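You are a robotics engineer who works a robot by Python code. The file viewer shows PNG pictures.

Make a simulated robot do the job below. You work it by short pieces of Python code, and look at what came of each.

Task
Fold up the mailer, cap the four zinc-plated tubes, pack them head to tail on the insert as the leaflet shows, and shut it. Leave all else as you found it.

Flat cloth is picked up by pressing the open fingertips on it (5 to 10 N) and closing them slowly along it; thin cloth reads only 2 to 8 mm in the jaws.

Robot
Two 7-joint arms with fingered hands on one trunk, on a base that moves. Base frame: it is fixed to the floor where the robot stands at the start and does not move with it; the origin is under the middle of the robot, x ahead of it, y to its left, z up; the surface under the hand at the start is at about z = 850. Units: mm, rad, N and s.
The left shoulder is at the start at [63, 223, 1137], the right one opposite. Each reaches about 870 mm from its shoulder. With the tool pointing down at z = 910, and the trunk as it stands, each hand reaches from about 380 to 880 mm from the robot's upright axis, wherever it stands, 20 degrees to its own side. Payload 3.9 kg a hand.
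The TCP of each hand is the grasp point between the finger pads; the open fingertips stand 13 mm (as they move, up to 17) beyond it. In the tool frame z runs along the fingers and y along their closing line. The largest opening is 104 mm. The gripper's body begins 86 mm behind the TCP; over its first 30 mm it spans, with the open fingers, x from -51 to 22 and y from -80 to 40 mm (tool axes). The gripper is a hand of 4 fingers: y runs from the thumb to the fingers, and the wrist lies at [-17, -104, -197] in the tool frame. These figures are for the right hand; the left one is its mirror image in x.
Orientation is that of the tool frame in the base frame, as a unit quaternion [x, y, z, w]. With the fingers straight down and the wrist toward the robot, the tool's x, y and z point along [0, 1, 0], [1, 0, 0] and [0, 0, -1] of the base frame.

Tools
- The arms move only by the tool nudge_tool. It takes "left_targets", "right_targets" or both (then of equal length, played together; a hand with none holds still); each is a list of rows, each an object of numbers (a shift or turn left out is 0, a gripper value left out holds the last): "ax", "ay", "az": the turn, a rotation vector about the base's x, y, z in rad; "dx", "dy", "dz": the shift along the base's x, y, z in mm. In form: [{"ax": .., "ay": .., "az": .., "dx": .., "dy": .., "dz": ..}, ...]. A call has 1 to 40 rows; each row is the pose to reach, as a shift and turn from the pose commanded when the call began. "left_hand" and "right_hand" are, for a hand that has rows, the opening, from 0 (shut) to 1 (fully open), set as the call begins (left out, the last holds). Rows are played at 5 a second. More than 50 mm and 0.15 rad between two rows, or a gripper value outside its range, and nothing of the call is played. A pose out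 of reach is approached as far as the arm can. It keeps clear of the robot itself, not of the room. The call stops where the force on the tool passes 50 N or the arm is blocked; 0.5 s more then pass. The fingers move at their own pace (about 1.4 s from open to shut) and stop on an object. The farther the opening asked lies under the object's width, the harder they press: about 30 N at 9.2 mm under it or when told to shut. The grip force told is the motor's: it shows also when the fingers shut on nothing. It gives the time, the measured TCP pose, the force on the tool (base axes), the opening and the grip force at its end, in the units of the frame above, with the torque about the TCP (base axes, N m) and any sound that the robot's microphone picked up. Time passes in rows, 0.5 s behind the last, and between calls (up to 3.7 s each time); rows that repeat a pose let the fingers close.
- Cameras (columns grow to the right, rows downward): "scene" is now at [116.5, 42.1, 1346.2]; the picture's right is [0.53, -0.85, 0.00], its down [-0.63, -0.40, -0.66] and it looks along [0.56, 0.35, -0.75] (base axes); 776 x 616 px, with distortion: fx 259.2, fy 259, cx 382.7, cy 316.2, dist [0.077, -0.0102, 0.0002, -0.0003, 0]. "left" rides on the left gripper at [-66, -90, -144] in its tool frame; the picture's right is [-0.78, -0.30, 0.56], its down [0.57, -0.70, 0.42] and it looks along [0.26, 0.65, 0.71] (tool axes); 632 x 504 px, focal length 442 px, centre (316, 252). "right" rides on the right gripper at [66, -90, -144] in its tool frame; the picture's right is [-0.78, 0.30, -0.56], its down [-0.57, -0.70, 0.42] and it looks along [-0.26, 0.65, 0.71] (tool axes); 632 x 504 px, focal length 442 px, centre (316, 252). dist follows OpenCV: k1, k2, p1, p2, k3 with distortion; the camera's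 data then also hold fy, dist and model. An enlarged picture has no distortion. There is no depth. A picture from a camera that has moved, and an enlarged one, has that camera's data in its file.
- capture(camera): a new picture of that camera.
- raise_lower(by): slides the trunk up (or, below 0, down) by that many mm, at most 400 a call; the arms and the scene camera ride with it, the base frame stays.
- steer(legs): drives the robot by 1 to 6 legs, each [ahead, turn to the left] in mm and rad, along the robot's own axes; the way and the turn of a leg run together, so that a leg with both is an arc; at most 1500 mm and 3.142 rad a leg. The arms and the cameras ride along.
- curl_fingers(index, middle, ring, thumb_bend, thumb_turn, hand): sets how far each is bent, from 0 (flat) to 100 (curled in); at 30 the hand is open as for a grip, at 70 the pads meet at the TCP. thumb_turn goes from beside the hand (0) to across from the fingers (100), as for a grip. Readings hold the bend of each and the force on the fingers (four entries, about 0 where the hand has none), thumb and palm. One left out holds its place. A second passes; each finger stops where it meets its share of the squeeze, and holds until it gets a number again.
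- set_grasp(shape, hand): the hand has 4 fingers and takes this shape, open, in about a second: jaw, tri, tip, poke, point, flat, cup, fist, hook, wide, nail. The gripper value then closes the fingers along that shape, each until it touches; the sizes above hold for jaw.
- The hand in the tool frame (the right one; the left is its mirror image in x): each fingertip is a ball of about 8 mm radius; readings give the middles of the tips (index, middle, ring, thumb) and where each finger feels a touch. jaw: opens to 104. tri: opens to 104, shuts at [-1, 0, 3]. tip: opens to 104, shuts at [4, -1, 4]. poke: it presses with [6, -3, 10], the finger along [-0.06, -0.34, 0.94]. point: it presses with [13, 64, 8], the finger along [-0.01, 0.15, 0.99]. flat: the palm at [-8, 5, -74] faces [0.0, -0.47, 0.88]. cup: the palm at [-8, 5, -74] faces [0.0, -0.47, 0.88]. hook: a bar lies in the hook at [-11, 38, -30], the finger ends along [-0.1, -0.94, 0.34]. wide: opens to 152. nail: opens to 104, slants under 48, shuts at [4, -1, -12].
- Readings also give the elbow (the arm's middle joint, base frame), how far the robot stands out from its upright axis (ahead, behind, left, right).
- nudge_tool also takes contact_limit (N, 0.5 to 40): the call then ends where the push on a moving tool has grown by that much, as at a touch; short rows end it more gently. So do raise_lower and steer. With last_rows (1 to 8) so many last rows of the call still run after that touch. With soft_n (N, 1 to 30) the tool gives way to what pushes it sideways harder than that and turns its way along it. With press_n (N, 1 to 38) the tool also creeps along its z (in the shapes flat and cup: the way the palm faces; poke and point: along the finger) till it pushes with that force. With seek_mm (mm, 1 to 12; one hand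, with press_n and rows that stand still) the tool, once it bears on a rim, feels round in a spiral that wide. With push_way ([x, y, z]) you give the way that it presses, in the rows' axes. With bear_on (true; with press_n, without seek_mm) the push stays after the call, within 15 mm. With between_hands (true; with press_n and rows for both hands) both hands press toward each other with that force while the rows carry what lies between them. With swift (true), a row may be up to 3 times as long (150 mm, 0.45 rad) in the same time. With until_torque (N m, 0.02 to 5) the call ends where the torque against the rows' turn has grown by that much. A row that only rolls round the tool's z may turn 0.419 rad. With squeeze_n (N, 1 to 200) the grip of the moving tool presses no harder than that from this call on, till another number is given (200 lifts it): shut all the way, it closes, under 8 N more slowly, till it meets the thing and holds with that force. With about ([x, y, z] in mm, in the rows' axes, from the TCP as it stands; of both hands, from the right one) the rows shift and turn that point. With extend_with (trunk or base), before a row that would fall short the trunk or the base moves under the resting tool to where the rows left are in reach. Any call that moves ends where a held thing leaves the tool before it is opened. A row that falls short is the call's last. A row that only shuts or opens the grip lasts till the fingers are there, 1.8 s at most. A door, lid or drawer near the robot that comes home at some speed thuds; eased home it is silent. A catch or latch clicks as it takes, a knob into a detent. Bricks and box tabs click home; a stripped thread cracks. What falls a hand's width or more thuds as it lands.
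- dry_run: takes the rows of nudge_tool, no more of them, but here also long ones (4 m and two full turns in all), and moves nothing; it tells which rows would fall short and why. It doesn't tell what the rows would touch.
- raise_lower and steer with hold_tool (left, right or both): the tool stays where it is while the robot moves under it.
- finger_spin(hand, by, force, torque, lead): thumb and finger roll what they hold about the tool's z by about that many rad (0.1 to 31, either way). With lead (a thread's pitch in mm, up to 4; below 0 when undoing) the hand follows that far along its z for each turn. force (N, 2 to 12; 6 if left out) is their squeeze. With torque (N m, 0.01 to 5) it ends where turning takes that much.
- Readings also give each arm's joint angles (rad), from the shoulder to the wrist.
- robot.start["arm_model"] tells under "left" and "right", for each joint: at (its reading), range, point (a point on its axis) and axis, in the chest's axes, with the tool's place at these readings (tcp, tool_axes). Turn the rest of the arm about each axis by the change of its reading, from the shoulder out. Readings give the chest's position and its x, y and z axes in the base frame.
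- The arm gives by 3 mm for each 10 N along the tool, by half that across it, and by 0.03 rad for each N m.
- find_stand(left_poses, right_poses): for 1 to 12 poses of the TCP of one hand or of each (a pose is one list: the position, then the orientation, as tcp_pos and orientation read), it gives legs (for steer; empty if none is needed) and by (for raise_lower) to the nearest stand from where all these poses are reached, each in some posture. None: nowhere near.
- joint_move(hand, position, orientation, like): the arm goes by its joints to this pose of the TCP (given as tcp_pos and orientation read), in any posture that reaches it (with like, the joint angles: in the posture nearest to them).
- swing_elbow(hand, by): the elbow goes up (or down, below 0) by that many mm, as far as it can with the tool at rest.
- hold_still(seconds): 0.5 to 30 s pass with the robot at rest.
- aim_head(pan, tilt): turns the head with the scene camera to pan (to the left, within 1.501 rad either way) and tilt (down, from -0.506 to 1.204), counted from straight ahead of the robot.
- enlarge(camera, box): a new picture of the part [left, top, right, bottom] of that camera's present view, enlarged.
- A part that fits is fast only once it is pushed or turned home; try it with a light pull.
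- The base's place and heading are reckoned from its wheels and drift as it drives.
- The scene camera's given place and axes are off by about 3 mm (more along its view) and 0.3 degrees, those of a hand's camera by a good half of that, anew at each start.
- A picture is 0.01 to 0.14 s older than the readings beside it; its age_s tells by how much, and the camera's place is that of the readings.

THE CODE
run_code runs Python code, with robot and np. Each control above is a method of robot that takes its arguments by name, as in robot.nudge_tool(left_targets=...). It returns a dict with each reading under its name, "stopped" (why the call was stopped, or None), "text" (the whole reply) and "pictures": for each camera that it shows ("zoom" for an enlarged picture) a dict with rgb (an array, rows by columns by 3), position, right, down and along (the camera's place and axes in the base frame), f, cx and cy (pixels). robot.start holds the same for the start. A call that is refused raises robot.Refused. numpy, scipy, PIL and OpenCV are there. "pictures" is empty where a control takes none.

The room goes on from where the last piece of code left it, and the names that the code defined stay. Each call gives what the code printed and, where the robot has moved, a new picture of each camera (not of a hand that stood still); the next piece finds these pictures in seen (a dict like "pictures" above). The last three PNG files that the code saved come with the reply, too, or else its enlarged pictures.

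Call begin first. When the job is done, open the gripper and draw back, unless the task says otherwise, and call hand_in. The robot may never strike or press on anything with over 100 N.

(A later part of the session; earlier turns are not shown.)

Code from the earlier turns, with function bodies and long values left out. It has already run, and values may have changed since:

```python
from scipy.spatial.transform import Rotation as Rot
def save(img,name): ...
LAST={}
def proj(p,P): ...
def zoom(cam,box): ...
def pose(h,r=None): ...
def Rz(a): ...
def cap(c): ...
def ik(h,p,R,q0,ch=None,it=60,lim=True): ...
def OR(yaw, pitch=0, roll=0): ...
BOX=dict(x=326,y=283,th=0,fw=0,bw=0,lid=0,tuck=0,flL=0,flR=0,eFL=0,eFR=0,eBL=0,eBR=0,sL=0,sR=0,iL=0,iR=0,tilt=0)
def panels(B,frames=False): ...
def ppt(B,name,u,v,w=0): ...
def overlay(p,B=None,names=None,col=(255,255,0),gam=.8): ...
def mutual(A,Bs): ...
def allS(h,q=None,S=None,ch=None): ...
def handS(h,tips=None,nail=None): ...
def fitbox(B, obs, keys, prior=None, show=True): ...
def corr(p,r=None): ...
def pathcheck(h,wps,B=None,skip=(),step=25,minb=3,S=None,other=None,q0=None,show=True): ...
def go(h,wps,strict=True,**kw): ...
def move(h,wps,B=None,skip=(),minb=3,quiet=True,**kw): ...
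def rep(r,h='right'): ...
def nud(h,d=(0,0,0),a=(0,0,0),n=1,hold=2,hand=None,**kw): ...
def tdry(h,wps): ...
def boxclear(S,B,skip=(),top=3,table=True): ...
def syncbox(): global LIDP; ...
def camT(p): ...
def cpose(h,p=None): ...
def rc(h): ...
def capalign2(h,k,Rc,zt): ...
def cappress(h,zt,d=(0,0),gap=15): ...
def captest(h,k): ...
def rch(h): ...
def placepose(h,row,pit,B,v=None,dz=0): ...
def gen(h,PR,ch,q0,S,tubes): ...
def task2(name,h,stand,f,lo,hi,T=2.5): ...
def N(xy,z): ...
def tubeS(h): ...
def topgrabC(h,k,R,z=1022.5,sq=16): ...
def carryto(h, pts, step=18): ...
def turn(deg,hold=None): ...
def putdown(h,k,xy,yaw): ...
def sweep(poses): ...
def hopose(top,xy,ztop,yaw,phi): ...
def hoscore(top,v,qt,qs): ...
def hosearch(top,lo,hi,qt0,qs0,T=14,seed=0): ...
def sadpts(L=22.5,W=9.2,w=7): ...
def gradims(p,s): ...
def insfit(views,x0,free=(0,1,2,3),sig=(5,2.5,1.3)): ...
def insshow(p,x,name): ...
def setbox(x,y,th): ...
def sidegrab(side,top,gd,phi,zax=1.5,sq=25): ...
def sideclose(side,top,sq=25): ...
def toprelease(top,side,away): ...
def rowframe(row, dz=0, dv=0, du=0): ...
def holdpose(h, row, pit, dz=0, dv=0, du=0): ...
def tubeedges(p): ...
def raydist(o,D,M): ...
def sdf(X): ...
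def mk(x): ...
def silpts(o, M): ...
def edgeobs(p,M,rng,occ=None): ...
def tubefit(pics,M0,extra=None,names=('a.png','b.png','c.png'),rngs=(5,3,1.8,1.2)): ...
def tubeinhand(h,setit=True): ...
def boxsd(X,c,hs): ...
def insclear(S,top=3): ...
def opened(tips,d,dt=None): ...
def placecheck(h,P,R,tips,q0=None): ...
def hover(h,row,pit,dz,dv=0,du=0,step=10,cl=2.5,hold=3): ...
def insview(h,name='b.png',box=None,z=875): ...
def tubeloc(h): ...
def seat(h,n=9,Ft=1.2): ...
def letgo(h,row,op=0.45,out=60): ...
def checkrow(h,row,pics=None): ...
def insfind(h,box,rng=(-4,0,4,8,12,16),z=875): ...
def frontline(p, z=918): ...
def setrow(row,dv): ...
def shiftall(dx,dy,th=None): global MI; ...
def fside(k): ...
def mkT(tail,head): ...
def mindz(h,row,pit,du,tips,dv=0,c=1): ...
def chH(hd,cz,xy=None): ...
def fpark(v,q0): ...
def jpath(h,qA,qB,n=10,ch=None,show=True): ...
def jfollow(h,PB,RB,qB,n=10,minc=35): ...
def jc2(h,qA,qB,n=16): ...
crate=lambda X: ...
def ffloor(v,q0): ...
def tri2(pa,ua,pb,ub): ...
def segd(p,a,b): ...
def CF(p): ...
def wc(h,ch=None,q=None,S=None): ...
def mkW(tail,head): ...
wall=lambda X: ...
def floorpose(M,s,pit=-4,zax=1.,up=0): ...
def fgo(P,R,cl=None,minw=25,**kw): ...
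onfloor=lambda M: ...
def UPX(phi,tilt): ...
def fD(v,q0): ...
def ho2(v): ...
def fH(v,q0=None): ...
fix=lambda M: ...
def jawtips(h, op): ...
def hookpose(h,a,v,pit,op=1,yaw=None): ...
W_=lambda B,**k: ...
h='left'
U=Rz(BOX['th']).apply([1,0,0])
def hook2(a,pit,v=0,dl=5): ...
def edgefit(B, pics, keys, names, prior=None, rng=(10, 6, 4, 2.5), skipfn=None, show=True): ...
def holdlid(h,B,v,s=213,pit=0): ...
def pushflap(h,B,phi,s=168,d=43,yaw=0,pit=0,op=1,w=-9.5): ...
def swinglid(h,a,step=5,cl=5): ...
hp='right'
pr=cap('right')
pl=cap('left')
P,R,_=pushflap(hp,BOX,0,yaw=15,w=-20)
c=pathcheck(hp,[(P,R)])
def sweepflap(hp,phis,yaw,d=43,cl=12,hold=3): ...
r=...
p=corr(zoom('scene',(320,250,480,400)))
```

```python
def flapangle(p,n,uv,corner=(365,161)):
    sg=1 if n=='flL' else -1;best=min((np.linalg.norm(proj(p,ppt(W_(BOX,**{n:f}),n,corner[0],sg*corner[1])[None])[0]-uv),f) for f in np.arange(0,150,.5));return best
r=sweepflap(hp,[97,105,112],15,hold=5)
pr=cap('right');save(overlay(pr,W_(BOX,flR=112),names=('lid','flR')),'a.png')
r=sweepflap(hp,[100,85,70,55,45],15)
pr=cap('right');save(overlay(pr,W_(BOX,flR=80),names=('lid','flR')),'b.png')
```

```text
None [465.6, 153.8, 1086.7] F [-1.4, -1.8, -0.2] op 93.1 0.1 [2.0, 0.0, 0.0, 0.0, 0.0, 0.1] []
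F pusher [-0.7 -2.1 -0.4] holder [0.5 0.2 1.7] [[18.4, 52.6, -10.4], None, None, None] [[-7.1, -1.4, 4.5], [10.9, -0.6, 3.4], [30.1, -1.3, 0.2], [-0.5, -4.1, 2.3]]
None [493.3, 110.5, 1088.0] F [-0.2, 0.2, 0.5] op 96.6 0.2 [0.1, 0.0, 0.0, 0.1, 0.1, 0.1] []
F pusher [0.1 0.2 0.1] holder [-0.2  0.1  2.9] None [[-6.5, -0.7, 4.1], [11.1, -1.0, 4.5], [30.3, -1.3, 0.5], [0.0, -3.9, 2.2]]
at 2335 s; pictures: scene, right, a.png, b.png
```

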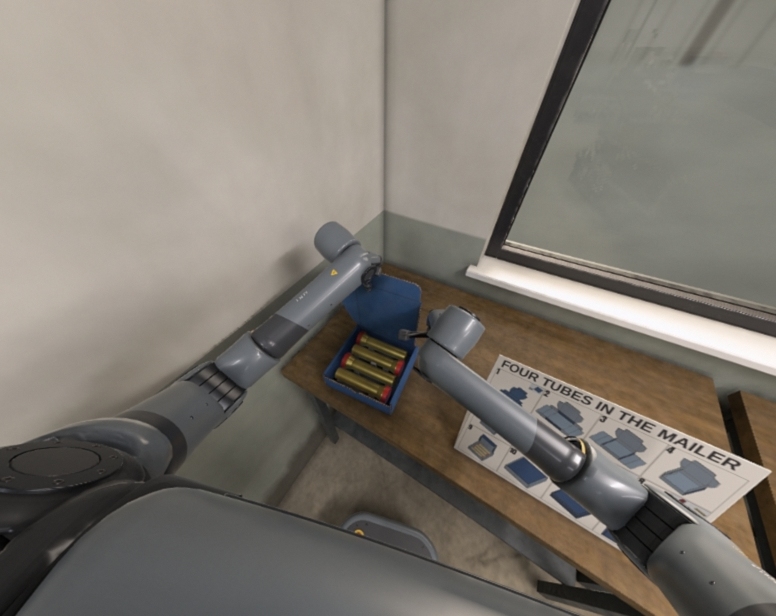

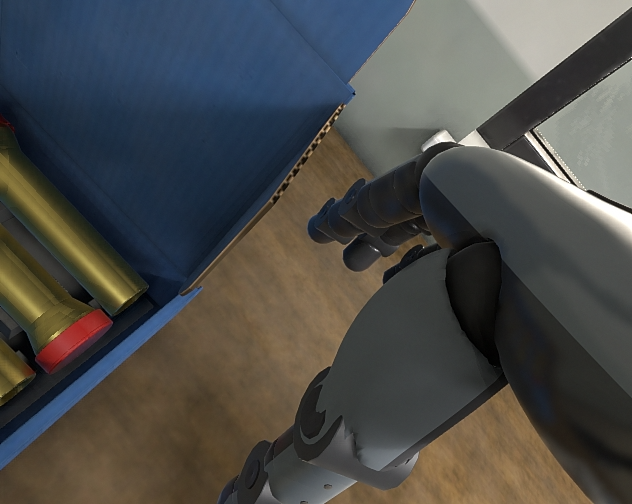

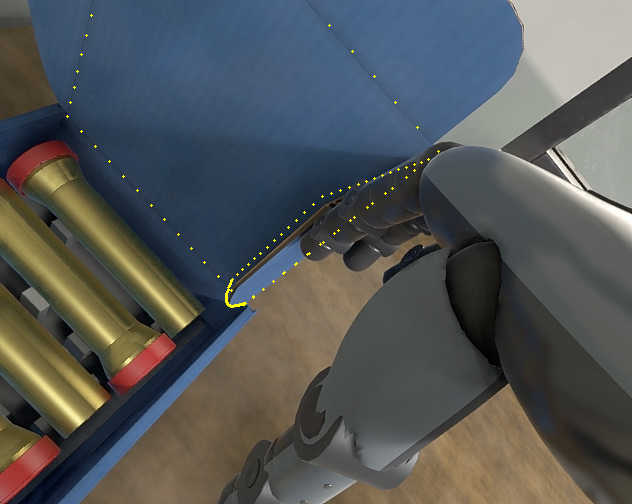

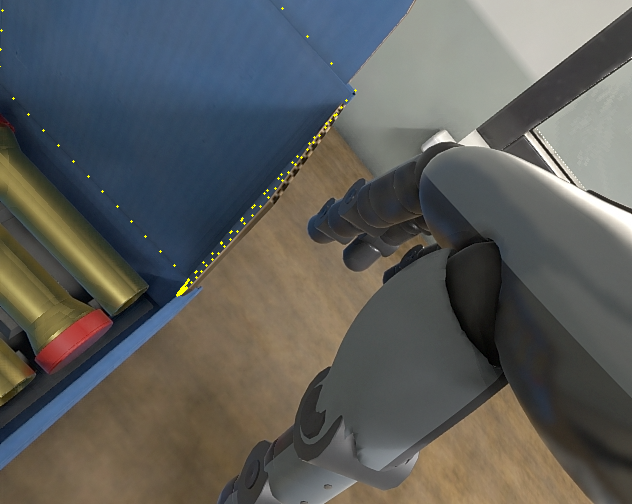

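```python
print(flapangle(pr,'flR',(272,203)))
r=sweepflap(hp,[60,75,90,105,114,121],15,hold=5)
r=sweepflap(hp,[105,90,75,60,50],15)
pr=cap('right');save(overlay(pr,W_(BOX,flR=86),names=('lid','flR')),'b.png')
```

```text
(np.float64(2.564973164299008), np.float64(77.5))
None [466.2, 160.8, 1087.0] F [1.2, -2.0, 0.5] op 94.0 0.0 [1.5, 0.1, 0.1, 0.0, 0.1, 0.1] []
F pusher [-0.2 -2.   0.4] holder [-0.6 -0.2  2.3] [[17.0, 57.3, 3.1], None, None, None] [[-7.2, -0.7, 4.3], [11.0, -1.1, 2.8], [30.2, -0.9, -0.3], [0.1, -4.7, 2.9]]
None [489.6, 112.4, 1088.0] F [-0.6, 0.1, -0.3] op 95.4 0.0 [0.0, 0.1, 0.0, 0.0, 0.1, 0.0] []
F pusher [0.2 0.2 0.1] holder [-0.7  0.8  3. ] None [[-7.2, -1.0, 3.1], [11.2, -1.1, 2.5], [30.1, -1.4, 1.0], [0.3, -4.6, 1.3]]
at 2347 s; pictures: scene, right, b.png
```

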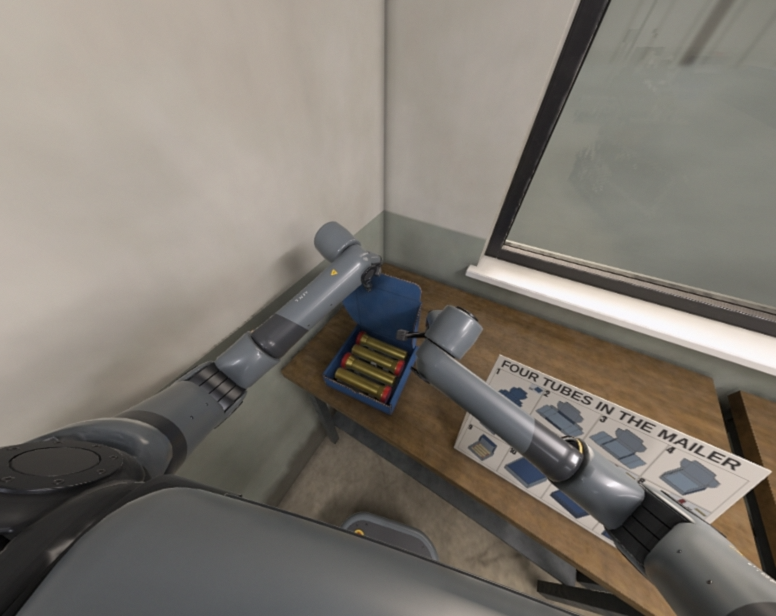

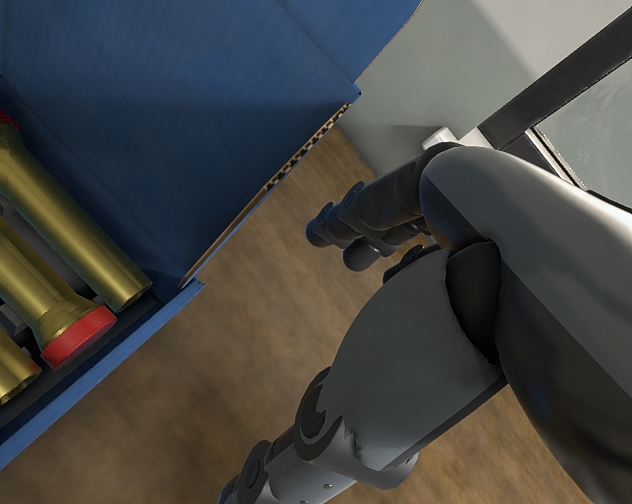

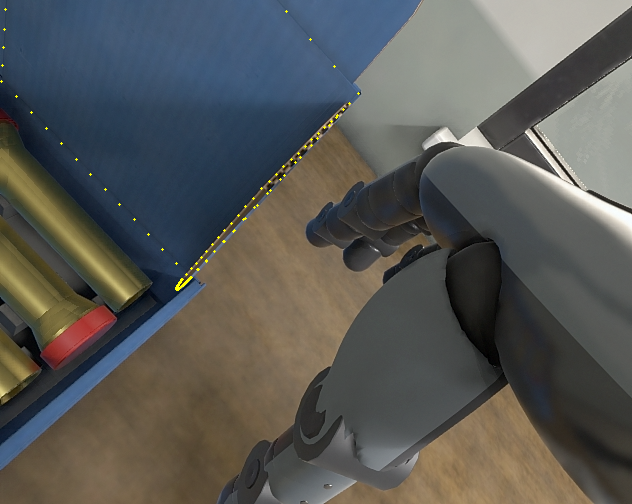

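```python
BOX['flR']=86;syncbox()
p0,R0=pose('right');r=move('right',[(p0+[0,-15,20],R0),(np.array([510,50,1230.]),OR(35,3))],step=18,minb=4);rc('right')
h='left';r=swinglid(h,14)
r=nud(h,hand=0.42,squeeze_n=200,hold=7);print(r.get('left_touch'))
p0,R0=pose(h);z=R0.apply([0,0,1])
r=go(h,[(p0-z*95,R0)],step=12,quiet=True,contact_limit=3);rep(r,h);assert not r['stopped']
r=move(h,[(np.array([470,420,1250.]),OR(0,5))],step=20,hold=2,minb=15);rc(h)
pr=cap('right');Bq=edgefit(W_(BOX,lid=19),[pr,corr(zoom('scene',(290,230,470,420)))],['x','lid'],['tuck','flL'],prior=dict(x=2),rng=(14,10,6,4,2.5))
```

```text
right box (31, 'indexD-flR') other (104, 'cam/fore') room (109, 'palm-leaf') marg (0.26, 4) e0
   clear right (159, 'elbow-leaf') [(100, 'indexT-tuck'), (126, 'indexT-lid'), (128, 'thumbT-LEAF')] elb [ 337. -315. 1234.] q [ 0.54  0.63 -0.58  2.26  0.48 -1.63  0.75]
None [502.9, 331.7, 1124.4] F [1.2, -2.3, 2.4] op 0.1 16.3 [7.9, 3.7, 3.2, 0.0, 14.7, 0.1] []
[-0.38, -2.42, 2.85] [[-7.5, -0.9, 4.0], [10.8, -0.9, 2.5], [30.1, -1.1, -0.1], [0.7, -3.5, 1.8]]
None [503.0, 334.1, 1123.8] F [0.3, 0.1, -0.1] op 43.9 0.1 [0.0, 0.0, 0.0, 0.0, 0.0, 0.0] []
None
None [483.2, 329.4, 1216.9] F [-0.2, 0.1, 0.2] op 43.9 0.0 [0.1, 0.0, 0.0, 0.0, 0.1, 0.0] []
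left box (34, 'thumbT-tuck') other (181, 'cam/cam') room (76, 'elbow-wall') marg (0.4, 4) e0
   clear left (76, 'wrist-wall') [(71, 'indexT-tuck'), (76, 'wrist-WALL'), (115, 'indexT-lid')] elb [  57.  408. 1247.] q [ 0.43  0.75 -0.06  1.96  0.83 -1.47  0.16]
{'x': 441.0, 'lid': 14.8} n [13, 49] med 0.8
at 2369 s; pictures: scene, right, left, a.png, b.png
```

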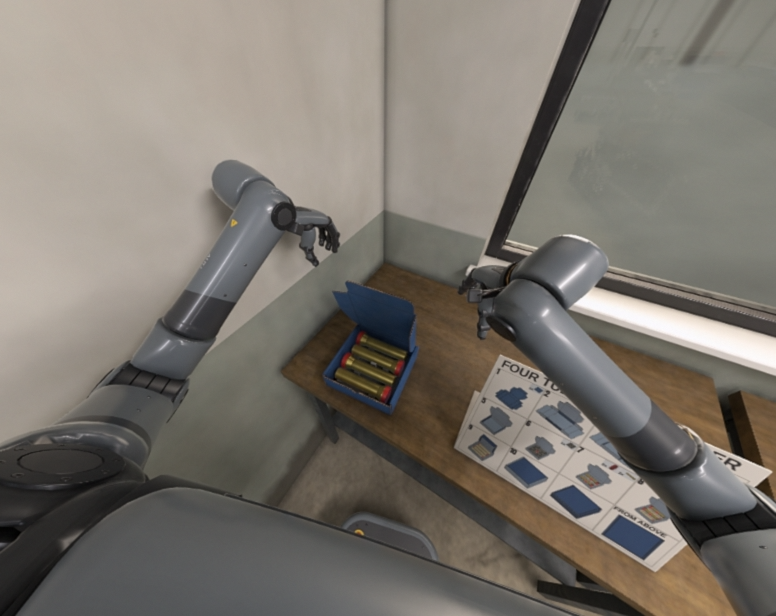

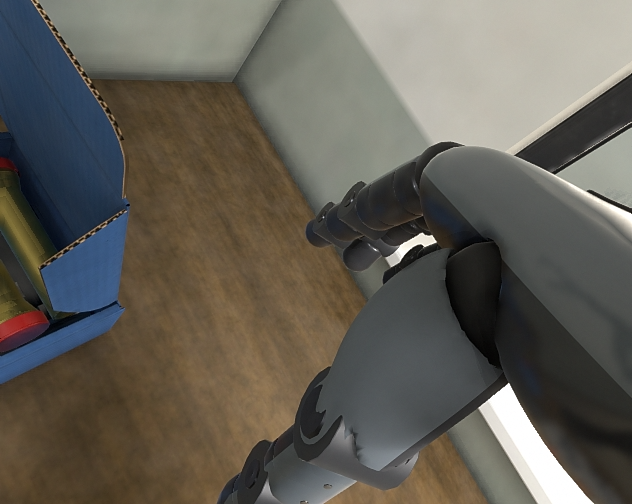

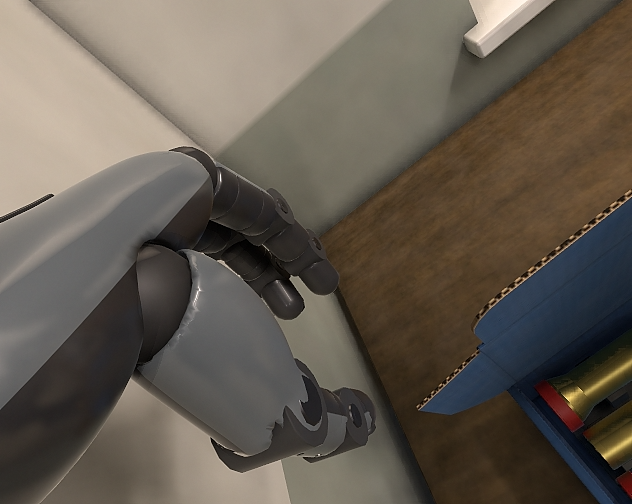

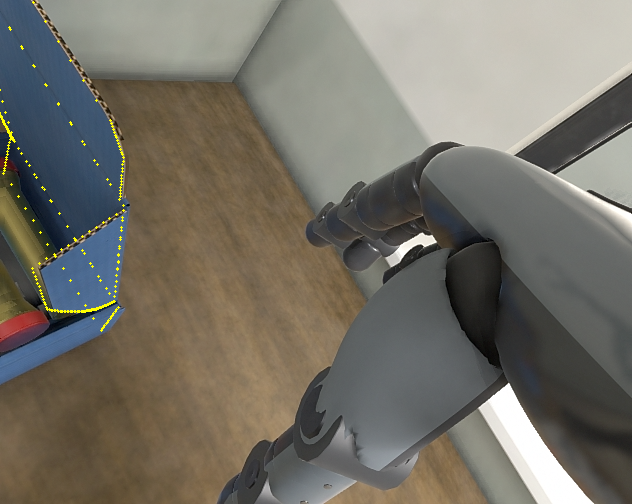

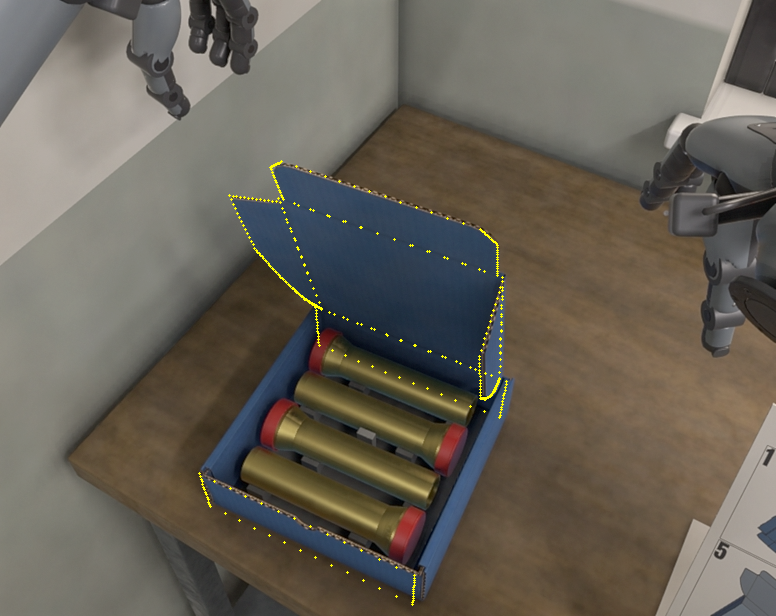

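```python
BOX['lid']=14.8;syncbox();h='right'
P,R=holdlid(h,BOX,-48,pit=-6);z=Rz(BOX['th']).apply([np.sin(np.radians(13.8)),0,-np.cos(np.radians(13.8))]);S=handS(h,jawtips(h,.42))
c=pathcheck(h,[(P-z*105,R),(P-z*4,R)],S=S);print(c['q'].round(2),tdry(h,[(P-z*105,R),(P,R)])[:150])
assert c['ok']
r=move(h,[(P-z*105,R)],step=18,hold=3,hand=0.42);rep(r,h);rc(h)
pr=cap(h);save(overlay(pr,names=('lid','tuck','flL','flR')),'a.png')
```

```text
right box (13, 'palm-tuck') other (31, 'cam/cam') room (141, 'elbow-leaf') marg (0.14, 6) e0
[ 0.85  0.14 -1.07  1.51  0.03 -1.63  1.43] every row is in reach
right fingertips at the last pose, as now bent (base frame): [[564.0, 253.0, 1131.0], [570.0, 230.0, 1130.0], [572.0, 206.0, 113
right box (55, 'indexT-tuck') other (31, 'cam/cam') room (141, 'elbow-leaf') marg (0.14, 6) e0
None [484.5, 229.5, 1227.0] F [0.2, -0.3, 1.0] op 43.3 0.1 [0.0, 0.0, 0.1, 0.0, 0.0, 0.1] []
   clear right (159, 'elbow-leaf') [(37, 'indexT-tuck'), (93, 'indexT-lid'), (104, 'ringT-flR')] elb [ 367. -126. 1285.] q [ 1.02  0.18 -1.03  1.69  0.2  -1.86  1.45]
at 2375 s; pictures: scene, right, a.png
```

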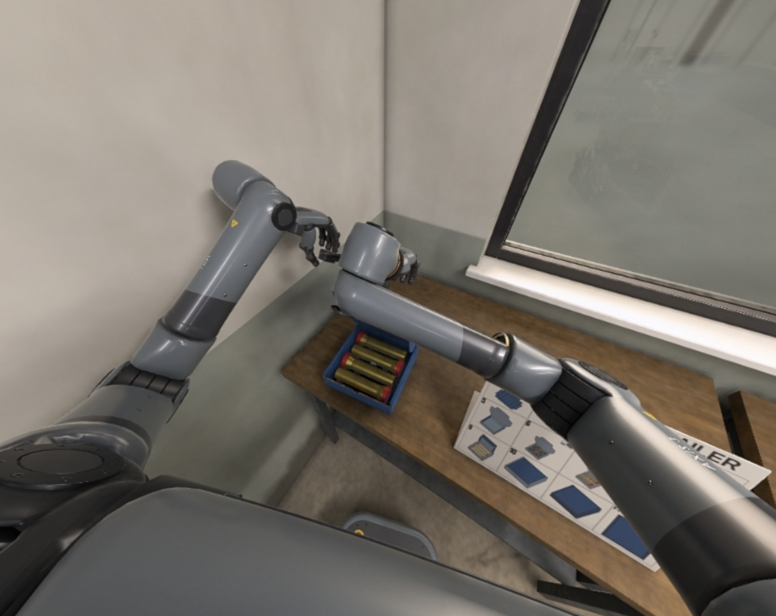

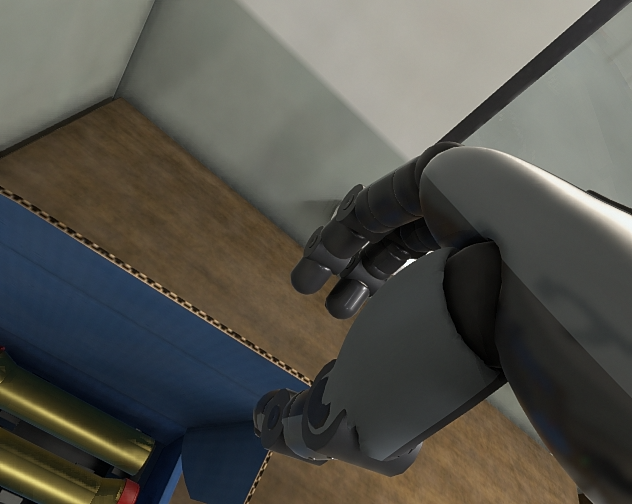

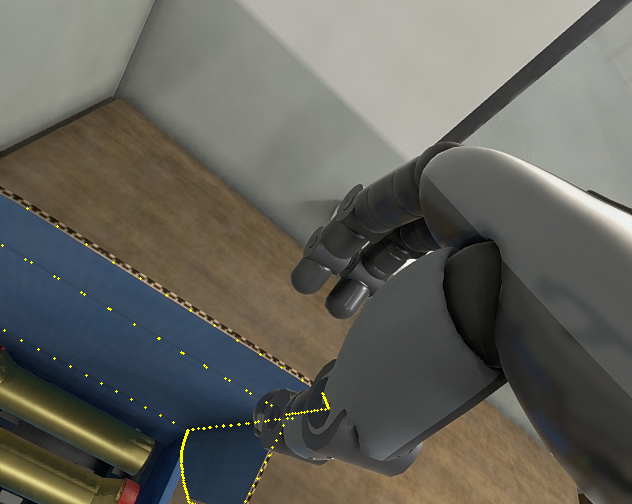

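```python
r=go(h,[(P+U*2,R)],step=8,hold=2,quiet=True,contact_limit=2.5);rep(r,h);assert not r['stopped']
r=nud(h,hand=0.0,squeeze_n=16,hold=8);print(r.get('right_touch'),r['right_mean force'])
r=swinglid(h,2.5);assert not r['stopped'];rc(h)
hp='left';S=handS(hp,jawtips(hp,1));q=LAST['left_joint angles']
P,R,_=pushflap(hp,BOX,0,yaw=-8,w=-20)
c=pathcheck(hp,[(P+[0,0,75],R),(P,R)],S=S)
for f in(45,90,122):
    Pq,Rq,Bq=pushflap(hp,BOX,f,yaw=-8);q,e,_=ik(hp,Pq,Rq,c['q']);A=allS(hp,q,S);print(f,boxclear(A,Bq,[('index','flL')],2),mutual(A,allS('right')))
```

```text
None [510.2, 235.1, 1125.6] F [-0.1, 0.2, -0.7] op 43.3 0.1 [0.0, 0.0, 0.1, 0.0, 0.0, 0.0] []
None [510.5, 235.1, 1125.7] F [0.6, 1.6, 0.2] op 0.0 16.2 [5.4, 5.9, 3.6, 0.0, 14.7, 0.1] []
[[7.6, 0.7, 2.8], [-11.1, 0.6, 4.3], [-29.9, 0.4, 1.1], [-0.2, -3.3, 1.8]] [0.14, 0.04, 0.05]
stopped in row 6 (right hand): the force on the tool changed by as much as was asked; the commanded pose now lies on the row's line, as far along as the tool got [525.8, 235.5, 1130.1] F [0.7, 0.7, -4.5] op 0.0 15.5 [5.7, 5.6, 3.0, 0.0, 14.4, 0.1] []
None [[7.5, -0.7, 3.6], [-11.1, 0.6, 5.4], [-29.7, -0.6, 0.5], [-0.3, -3.5, 2.1]]
Traceback (most recent call last):
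  File "code443", line 3, in <module>
    r=swinglid(h,2.5);assert not r['stopped'];rc(h)
                             ^^^^^^^^^^^^^^^^
AssertionError
at 2385 s; pictures: scene, right
```

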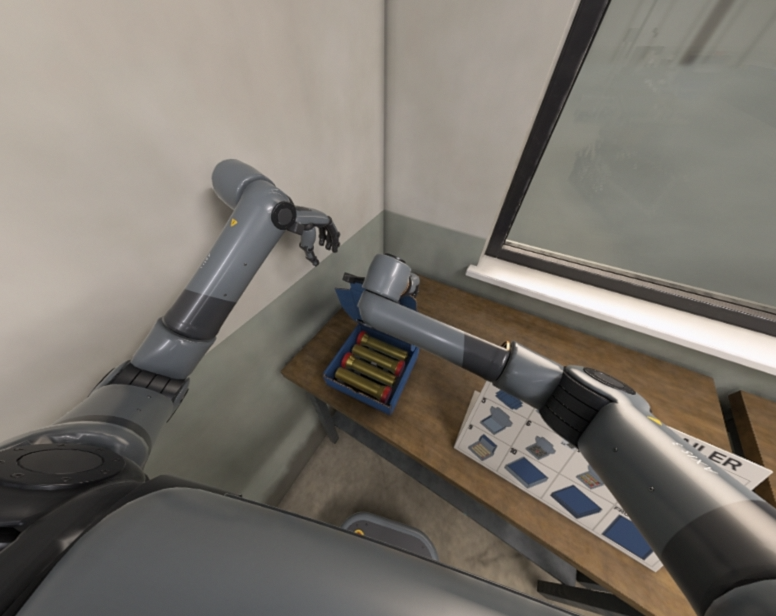

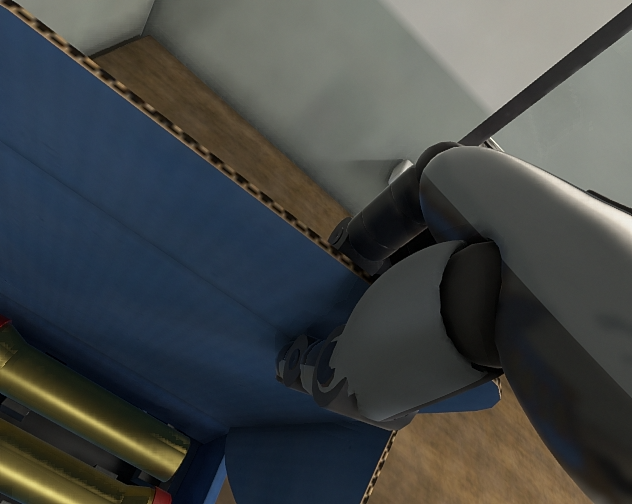

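```python
BOX['lid']=10.6;syncbox()
def relax(h,tgt=.5):
    for i in range(4):
        r=nud(h,(0,0,0),hold=3) if i==0 else r
        fz=r[h+'_mean force'][2]
        if abs(fz-tgt)<1.2:break
        r=nud(h,(0,0,np.clip((fz-tgt)*.3,-1.5,1.5)),hold=3)
relax(h)
for a in(6.5,2.5):
    r=swinglid(h,a,cl=7);assert not r['stopped'];relax(h)
rc(h)
hp='left';S=handS(hp,jawtips(hp,1));q=LAST['left_joint angles']
P,R,_=pushflap(hp,BOX,0,yaw=-8,w=-20)
c=pathcheck(hp,[(P+[0,0,75],R),(P,R)],S=S)
for f in(45,90,122):
    Pq,Rq,Bq=pushflap(hp,BOX,f,yaw=-8);q,e,_=ik(hp,Pq,Rq,c['q']);A=allS(hp,q,S);print(f,boxclear(A,Bq,[('index','flL')],2),mutual(A,allS('right')))
```

```text
None [526.3, 235.6, 1130.3] F [1.4, -0.3, -6.4] op 0.0 15.7 [5.5, 5.6, 3.1, 0.0, 14.1, 0.0] []
None [526.0, 234.3, 1129.7] F [0.9, -0.8, -3.2] op 0.0 15.9 [5.5, 5.9, 3.5, 0.0, 14.8, 0.1] []
None [525.6, 235.3, 1128.9] F [-0.2, 0.4, 0.5] op 0.0 15.8 [6.1, 5.2, 3.2, 0.1, 14.4, 0.0] []
None [539.4, 236.1, 1129.9] F [-0.2, -0.4, 0.4] op 0.0 15.7 [5.4, 6.4, 2.4, 0.0, 14.0, 0.0] []
[0.25, 0.01, -0.98] [[6.5, 0.3, 3.3], [-10.9, 0.1, 4.2], [-30.5, -1.7, 0.5], [-0.5, -4.9, 1.7]]
None [539.4, 236.1, 1129.9] F [0.9, -1.1, -1.1] op 0.0 16.1 [5.5, 6.4, 2.3, 0.0, 13.9, 0.0] []
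None [552.9, 238.8, 1131.8] F [-0.2, -1.1, -1.3] op 0.0 16.2 [5.5, 6.8, 1.4, 0.0, 13.9, 0.1] []
[0.06, -0.38, -1.27] [[6.7, -0.3, 3.6], [-11.0, 0.0, 3.1], [-29.6, -1.0, 0.0], [0.7, -4.7, 2.0]]
None [553.0, 238.8, 1131.8] F [0.2, -0.7, -1.0] op 0.0 15.8 [5.5, 6.9, 1.4, 0.0, 13.9, 0.0] []
None [553.3, 238.8, 1131.7] F [1.1, -0.9, -0.3] op 0.0 15.8 [5.6, 6.7, 1.5, 0.1, 13.9, 0.0] []
   clear right (157, 'fore-leaf') [(-5, 'indexT-lid'), (-4, 'ringT-tuck'), (15, 'ringT-flR')] elb [ 376. -122. 1297.] q [ 1.06  0.18 -1.03  1.31  0.46 -1.55  1.36]
left box (1, 'index2-flL') other (68, 'cam/cam') room (51, 'wrist-wall') marg (0.57, 6) e0
45 [(19, 'middleT-flL'), (35, 'indexT-lid')] (100, 'fore/cam')
90 [(22, 'middleD-flL'), (35, 'indexT-lid')] (97, 'fore/fore')
122 [(15, 'middleD-flL'), (26, 'middleD-lid')] (77, 'fore/fore')
at 2394 s; pictures: scene, right
```

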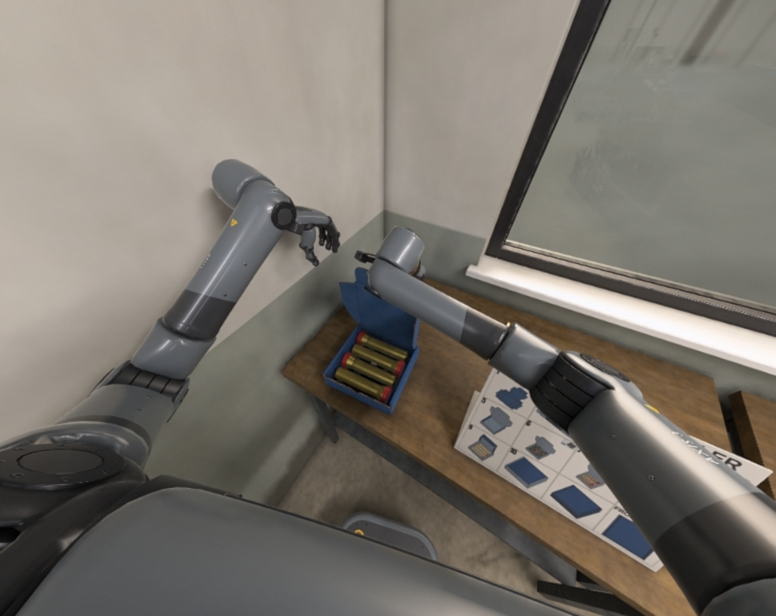

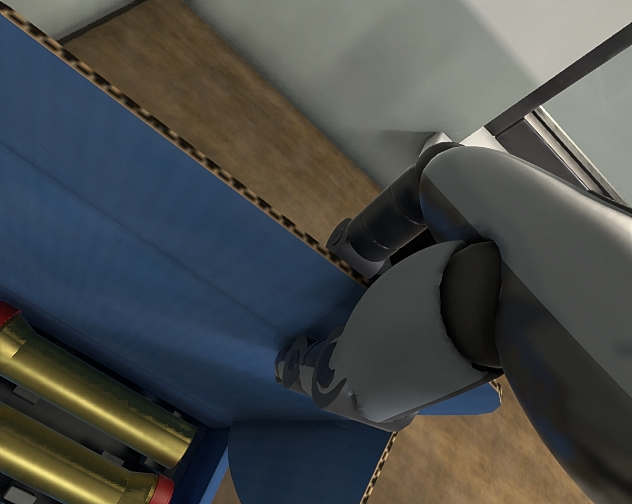

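```python
P,R,_=pushflap(hp,BOX,0,yaw=-8,w=-23)
r=move(hp,[(P+[0,0,120],R),(P+[0,0,72],R)],step=15,hold=4,hand=1.0,minb=8);rc(hp);print(r['left_fingertips'])
pl=cap('left');Bq=edgefit(BOX,[pl,corr(zoom('scene',(300,230,480,420)))],['x','y','lid'],['tuck','flL'],prior=dict(x=2,y=3),rng=(10,6,4,2.5))
```

```text
left box (38, 'indexT-flL') other (68, 'cam/cam') room (51, 'wrist-wall') marg (0.56, 6) e0
   clear left (52, 'wrist-wall') [(41, 'index2-tuck'), (42, 'indexT-flL'), (45, 'indexT-lid')] elb [  60.  399. 1239.] q [ 0.43  0.71 -0.16  1.74  0.8  -1.32  0.04]
[[-12.3, 58.6, 3.2], [10.8, 60.1, 4.2], [35.1, 60.5, -0.2], [0.5, -59.8, 0.8]]
{'x': 443.9, 'y': 270.4, 'lid': 3.8} n [34, 27] med 1.0
at 2398 s; pictures: scene, left, a.png, b.png
```

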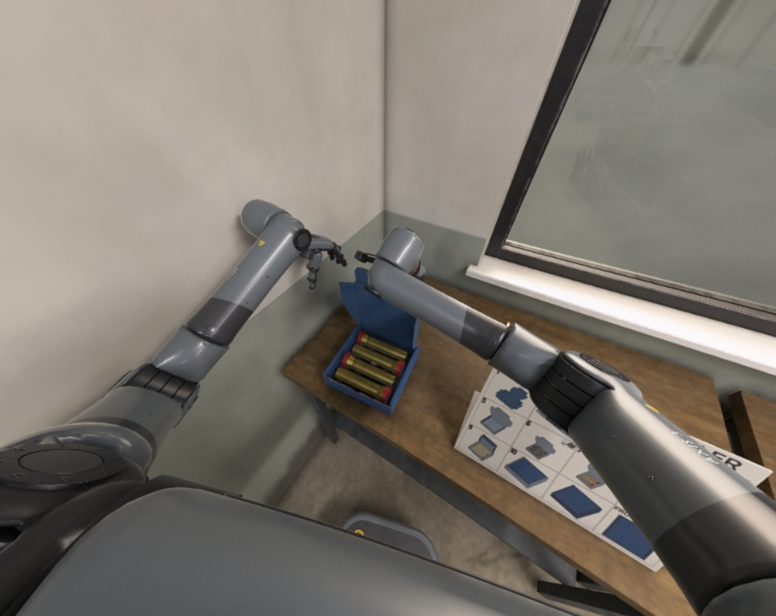

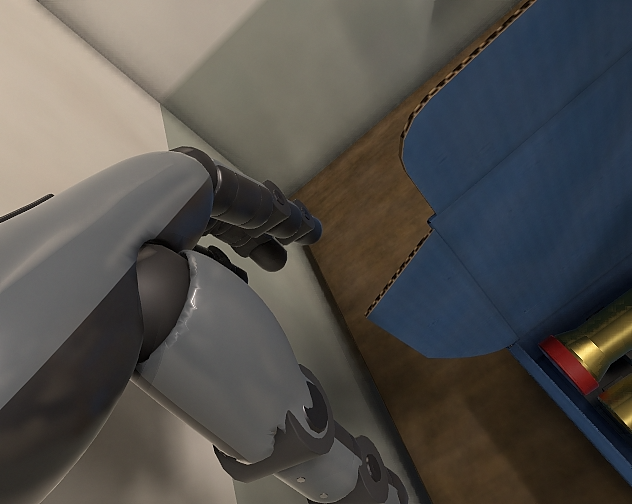

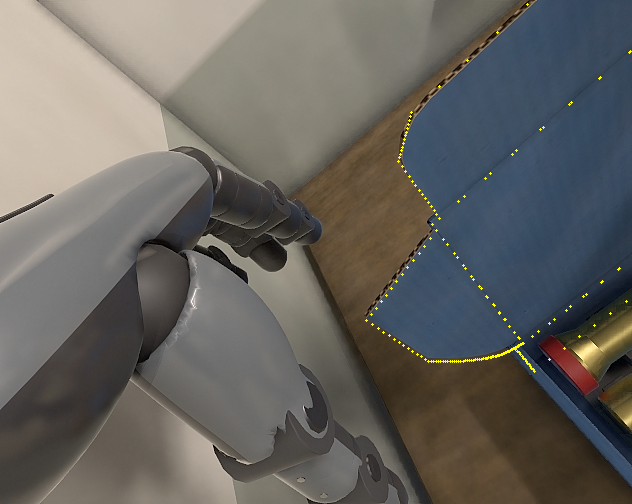

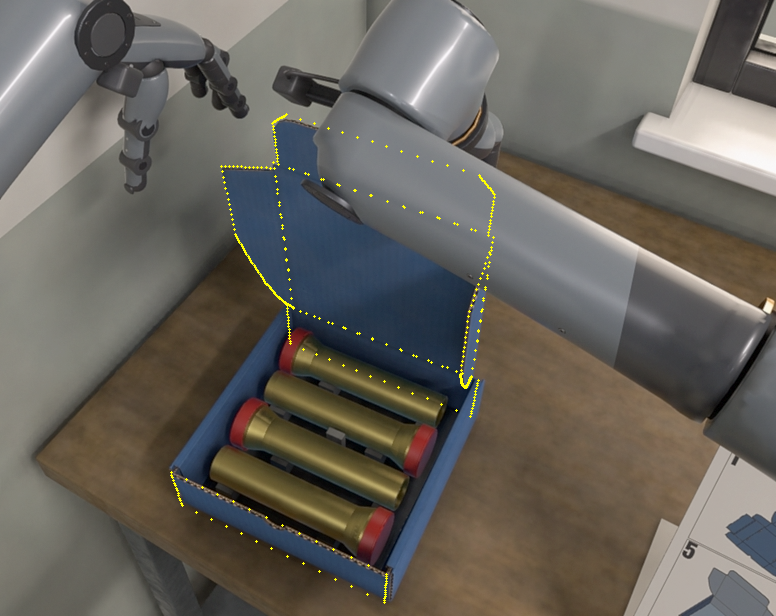

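```python
setbox(444,272.7,7.3);BOX['lid']=2.8;syncbox()
P,R,_=pushflap(hp,BOX,0,yaw=-8,w=-23)
r=go(hp,[(P,R)],step=10,quiet=True,contact_limit=2.5);rep(r,hp);assert not r['stopped']
r=sweepflap(hp,[0,10,20,30,40,50],-8);assert not r['stopped']
r=sweepflap(hp,[60,70,80,90,98,106,114],-8,hold=5);assert not r['stopped']
pl=cap('left');save(overlay(pl,W_(BOX,flL=114),names=('lid','flL')),'a.png')
r=sweepflap(hp,[100,85,70,55,45],-8);rc(hp)
pl=cap('left');save(overlay(pl,W_(BOX,flL=80),names=('lid','flL')),'b.png')
```

```text
None [493.5, 447.9, 1090.3] F [-1.1, 0.2, 0.1] op 96.3 0.1 [0.0, 0.1, 0.0, 0.0, 0.0, 0.0] []
None [447.2, 432.2, 1086.6] F [2.1, 0.9, 1.3] op 95.2 0.0 [3.4, 0.1, 0.0, 0.1, 0.0, 0.0] []
F pusher [3.5 1.4 0.7] holder [-3.9 -1.2  1.3] [[-17.9, 45.5, -17.2], None, None, None] [[7.3, -0.3, 4.1], [-11.6, -0.3, 3.7], [-29.9, -2.4, 0.5], [0.1, -3.9, 1.8]]
None [432.7, 386.5, 1085.7] F [-1.4, 2.5, 1.1] op 95.9 0.0 [3.2, 0.0, 0.1, 0.0, 0.1, 0.1] []
F pusher [-0.1  3.5  1. ] holder [ 0.1 -1.2  0.4] [[-16.4, 68.6, 5.7], None, None, None] [[6.7, 0.3, 3.2], [-11.3, 1.0, 3.9], [-29.5, -0.7, 0.6], [-0.2, -4.2, 1.4]]
None [448.9, 433.4, 1089.2] F [-0.1, -0.3, 0.0] op 93.9 0.1 [0.0, 0.1, 0.0, 0.1, 0.0, 0.0] []
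F pusher [-0.1  0.1 -0.1] holder [ 0.6 -0.3  0.6] None [[6.4, 0.1, 4.4], [-11.5, -0.1, 4.0], [-31.1, -1.9, 0.8], [0.4, -3.2, 1.8]]
   clear left (63, 'wrist-wall') [(6, 'middleD-flL'), (31, 'indexT-lid'), (41, 'indexP-tuck')] elb [   5.  384. 1204.] q [ 0.2   0.69 -0.16  1.84  0.74 -1.18  0.02]
at 2418 s; pictures: scene, left, a.png, b.png
```

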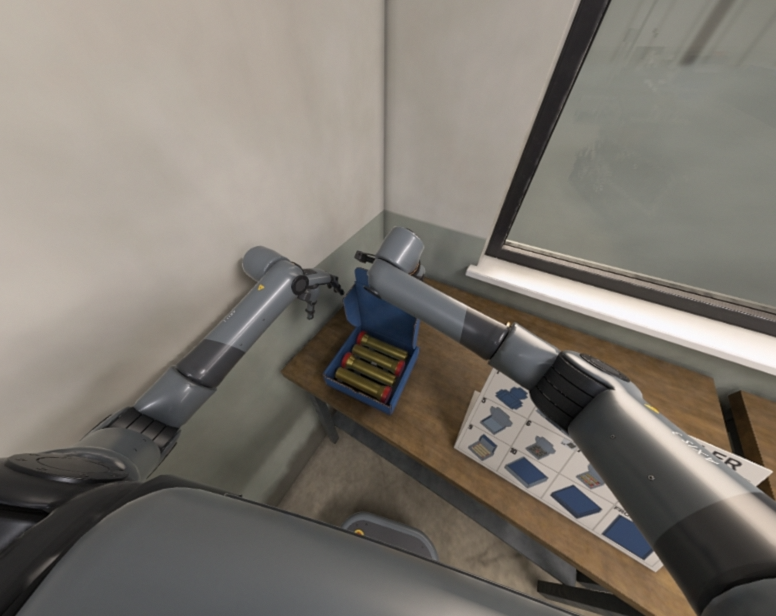

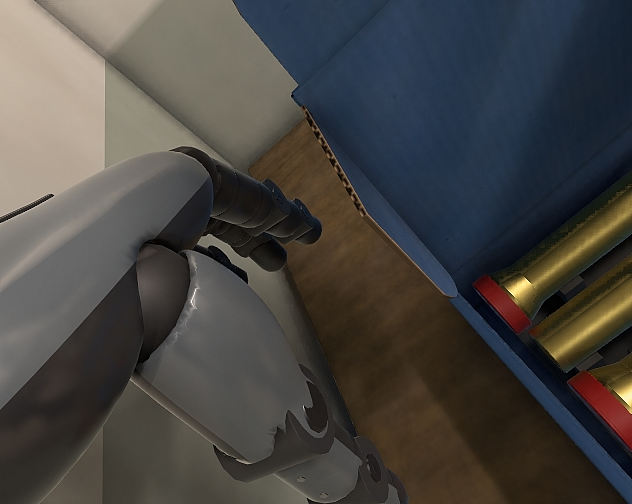

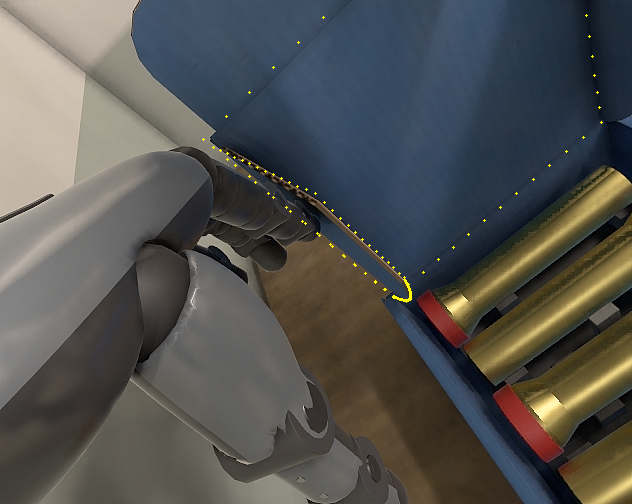

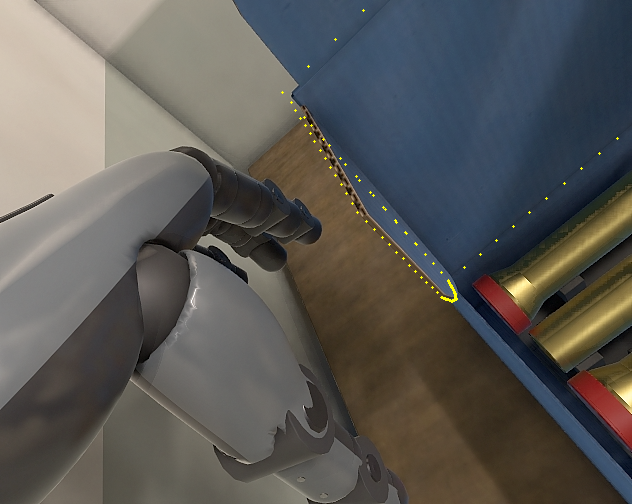

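```python
Bq=fitbox(W_(BOX,flL=80),[(pl,'lid',(392.5,102.5),(293,96)),(pl,'flL',(365,161),(365,215)),(pl,'lid',(177.5,102.5),(461,294))],['y','lid','flL'],prior=dict(y=4,lid=2))
r=sweepflap(hp,[60,75,90,105,114,122],-8,hold=5);assert not r['stopped']
r=sweepflap(hp,[105,90,75,60,45],-8)
pl=cap('left');save(overlay(pl,W_(Bq,flL=86),names=('lid','flL')),'b.png')
```

```text
Traceback (most recent call last):
  File "code447", line 1, in <module>
    Bq=fitbox(W_(BOX,flL=80),[(pl,'lid',(392.5,102.5),(293,96)),(pl,'flL',(365,161),(365,215)),(pl,'lid',(177.5,102.5),(461,294))],['y','lid','flL'],prior=dict(y=4,lid=2))
  File "code66", line 11, in fitbox
    s=least_squares(res,[B[k] for k in keys]);Bq=W(B,**{k:round(float(v),1) for k,v in zip(keys,s.x)})
  File "code66", line 6, in res
    Bq=W(B,**dict(zip(keys,x)));Fm=panels(Bq,True);e=[]
TypeError: 'list' object is not callable
at 2418 s; pictures: none, as the robot has not moved
```

```python
W=W_
Bq=fitbox(W_(BOX,flL=80),[(pl,'lid',(392.5,102.5),(293,96)),(pl,'flL',(365,161),(365,215)),(pl,'lid',(177.5,102.5),(461,294))],['y','lid','flL'],prior=dict(y=4,lid=2))
r=sweepflap(hp,[60,75,90,105,114,122],-8,hold=5);assert not r['stopped']
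r=sweepflap(hp,[105,90,75,60,45],-8)
pl=cap('left');save(overlay(pl,W_(Bq,flL=86),names=('lid','flL')),'b.png')
```

```text
{'y': 270.3, 'lid': 4.0, 'flL': 78.9} res [ -3.   -3.3   1.5   2.2 -10.  -15.1  -0.6   0.6]
None [438.3, 380.8, 1085.5] F [-2.0, 1.0, -0.4] op 92.8 0.0 [2.1, 0.1, 0.0, 0.0, 0.0, 0.1] []
F pusher [-0.3  1.9  0.2] holder [ 0.7 -1.3  0.1] [[-19.1, 52.6, -11.3], None, None, None] [[6.6, 0.1, 3.7], [-10.8, 0.2, 3.7], [-29.8, -0.8, 0.3], [-0.3, -3.7, 2.1]]
None [446.7, 434.0, 1087.8] F [0.8, 0.5, 0.2] op 94.9 0.1 [0.0, 0.0, 0.1, 0.0, 0.0, 0.1] []
F pusher [-0.2  0.1 -0.1] holder [ 0.9 -0.9  0.5] None [[7.2, 0.1, 4.3], [-11.8, -0.4, 5.2], [-30.0, -1.2, 1.2], [0.8, -3.4, 1.9]]
at 2431 s; pictures: scene, b.png
```

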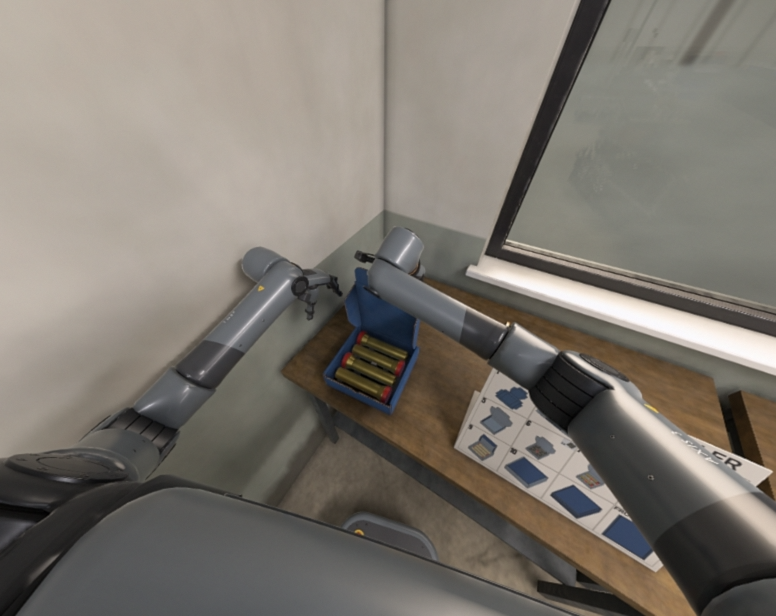

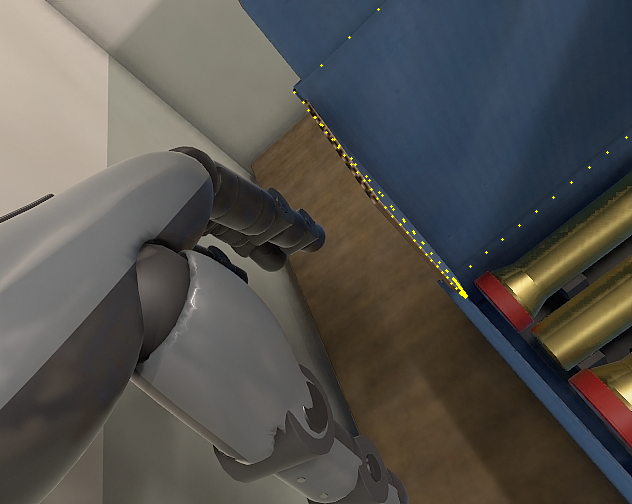

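```python
BOX.update(flL=85,lid=3.5);setbox(444,271.5,7.3);syncbox()
p0,R0=pose('left');r=move('left',[(p0+[-5,8,30],R0),(np.array([420,430,1210.]),OR(-5,3))],step=18,minb=4,hand=0.6);rc('left')
h='right';r=nud(h,hand=0.25,squeeze_n=200,hold=6);print(r.get('right_touch'))
def tuckpose(a,phi,pit,d=44,v=-35):
    B=W_(BOX,lid=a,tuck=phi);R=OR(BOX['th'],pit);return ppt(B,'tuck',392.5+d,v)-R.apply([0,-1.5,3.3]),R,B
P,R,_=tuckpose(6,0,3)
r=go(h,[(P,R)],step=8,hold=2,quiet=True,contact_limit=3);rep(r,h);assert not r['stopped']
r=nud(h,hand=0.0,squeeze_n=12,hold=8);print(r.get('right_touch'),r['right_mean force'])
TP=[(10,4,18),(13,12,32),(13,25,44),(11,40,53),(7,55,60),(2,70,64),(-3,85,67),(-8,99,68)]
q=LAST['right_joint angles'];oth=allS('left')
for a,f,pit in TP:
    P,R,B=tuckpose(a,f,pit);q,e,_=ik(h,P,R,q);A=allS(h,q);print(a,f,P.round(),q.round(2),round(e),boxclear(A,B,[(n,'tuck') for n in('index','middle','ring','thumb')],2),mutual(A,oth))
print(tdry(h,[tuckpose(*t)[:2] for t in TP])[:100])
```

```text
left box (31, 'indexD-flL') other (91, 'indexK/cam') room (54, 'wrist-wall') marg (0.46, 4) e0
   clear left (59, 'wrist-wall') [(59, 'wrist-WALL'), (74, 'indexT-tuck'), (99, 'indexT-flL')] elb [1.000e+00 4.090e+02 1.237e+03] q [ 0.24  0.8   0.02  2.05  0.94 -1.42  0.04]
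None [552.4, 239.3, 1131.4] F [0.1, 0.2, 0.6] op 26.4 0.0 [0.1, 0.1, 0.0, 0.0, 0.1, 0.1] []
None
None [537.3, 247.4, 1181.9] F [0.0, 0.7, 0.5] op 26.2 0.0 [0.1, 0.1, 0.1, 0.0, 0.1, 0.0] []
None [537.5, 247.6, 1181.5] F [0.5, 0.3, 0.3] op 0.0 12.1 [6.0, 1.5, 3.4, 0.1, 11.0, 0.0] []
[[6.8, -1.3, 3.3], [-11.1, -1.2, 2.7], [-29.9, -2.0, 1.3], [-0.4, -4.2, 2.7]] [-0.05, -0.03, -0.05]
10 4 [ 516.  245. 1177.] [ 1.04  0.22 -1.23  1.56  0.08 -1.67  1.59] 0 [(35, 'thumbT-lid'), (55, 'palm-tuck')] (68, 'cam/cam')
13 12 [ 496.  243. 1173.] [ 1.02  0.22 -1.39  1.59 -0.17 -1.71  1.73] 0 [(35, 'thumbT-lid'), (55, 'palm-tuck')] (84, 'cam/cam')
13 25 [ 487.  242. 1167.] [ 1.02  0.2  -1.53  1.53 -0.35 -1.76  1.84] 0 [(35, 'thumbT-lid'), (55, 'palm-tuck')] (116, 'cam/cam')
11 40 [ 487.  242. 1162.] [ 1.03  0.17 -1.62  1.44 -0.47 -1.79  1.93] 0 [(35, 'indexT-lid'), (55, 'palm-tuck')] (132, 'cam/thumbD')
7 55 [ 496.  243. 1157.] [ 1.03  0.14 -1.69  1.32 -0.54 -1.79  2.  ] 0 [(35, 'indexT-lid'), (52, 'ringT-flR')] (136, 'cam/thumbT')
2 70 [ 511.  245. 1151.] [ 1.04  0.12 -1.72  1.22 -0.57 -1.77  2.06] 0 [(34, 'indexT-lid'), (47, 'ringT-flR')] (136, 'cam/thumbT')
-3 85 [ 528.  247. 1143.] [ 1.04  0.09 -1.75  1.11 -0.59 -1.74  2.12] 0 [(33, 'indexT-lid'), (41, 'ringT-flR')] (138, 'cam/thumbT')
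-8 99 [ 546.  249. 1133.] [ 1.03  0.06 -1.77  1.   -0.59 -1.69  2.17] 0 [(32, 'indexT-lid'), (35, 'ringT-flR')] (140, 'cam/thumbT')
every row is in reach
right fingertips at the last pose, as now bent (base frame): [[551.0, 257.0, 1
at 2443 s; pictures: scene, right, left
```

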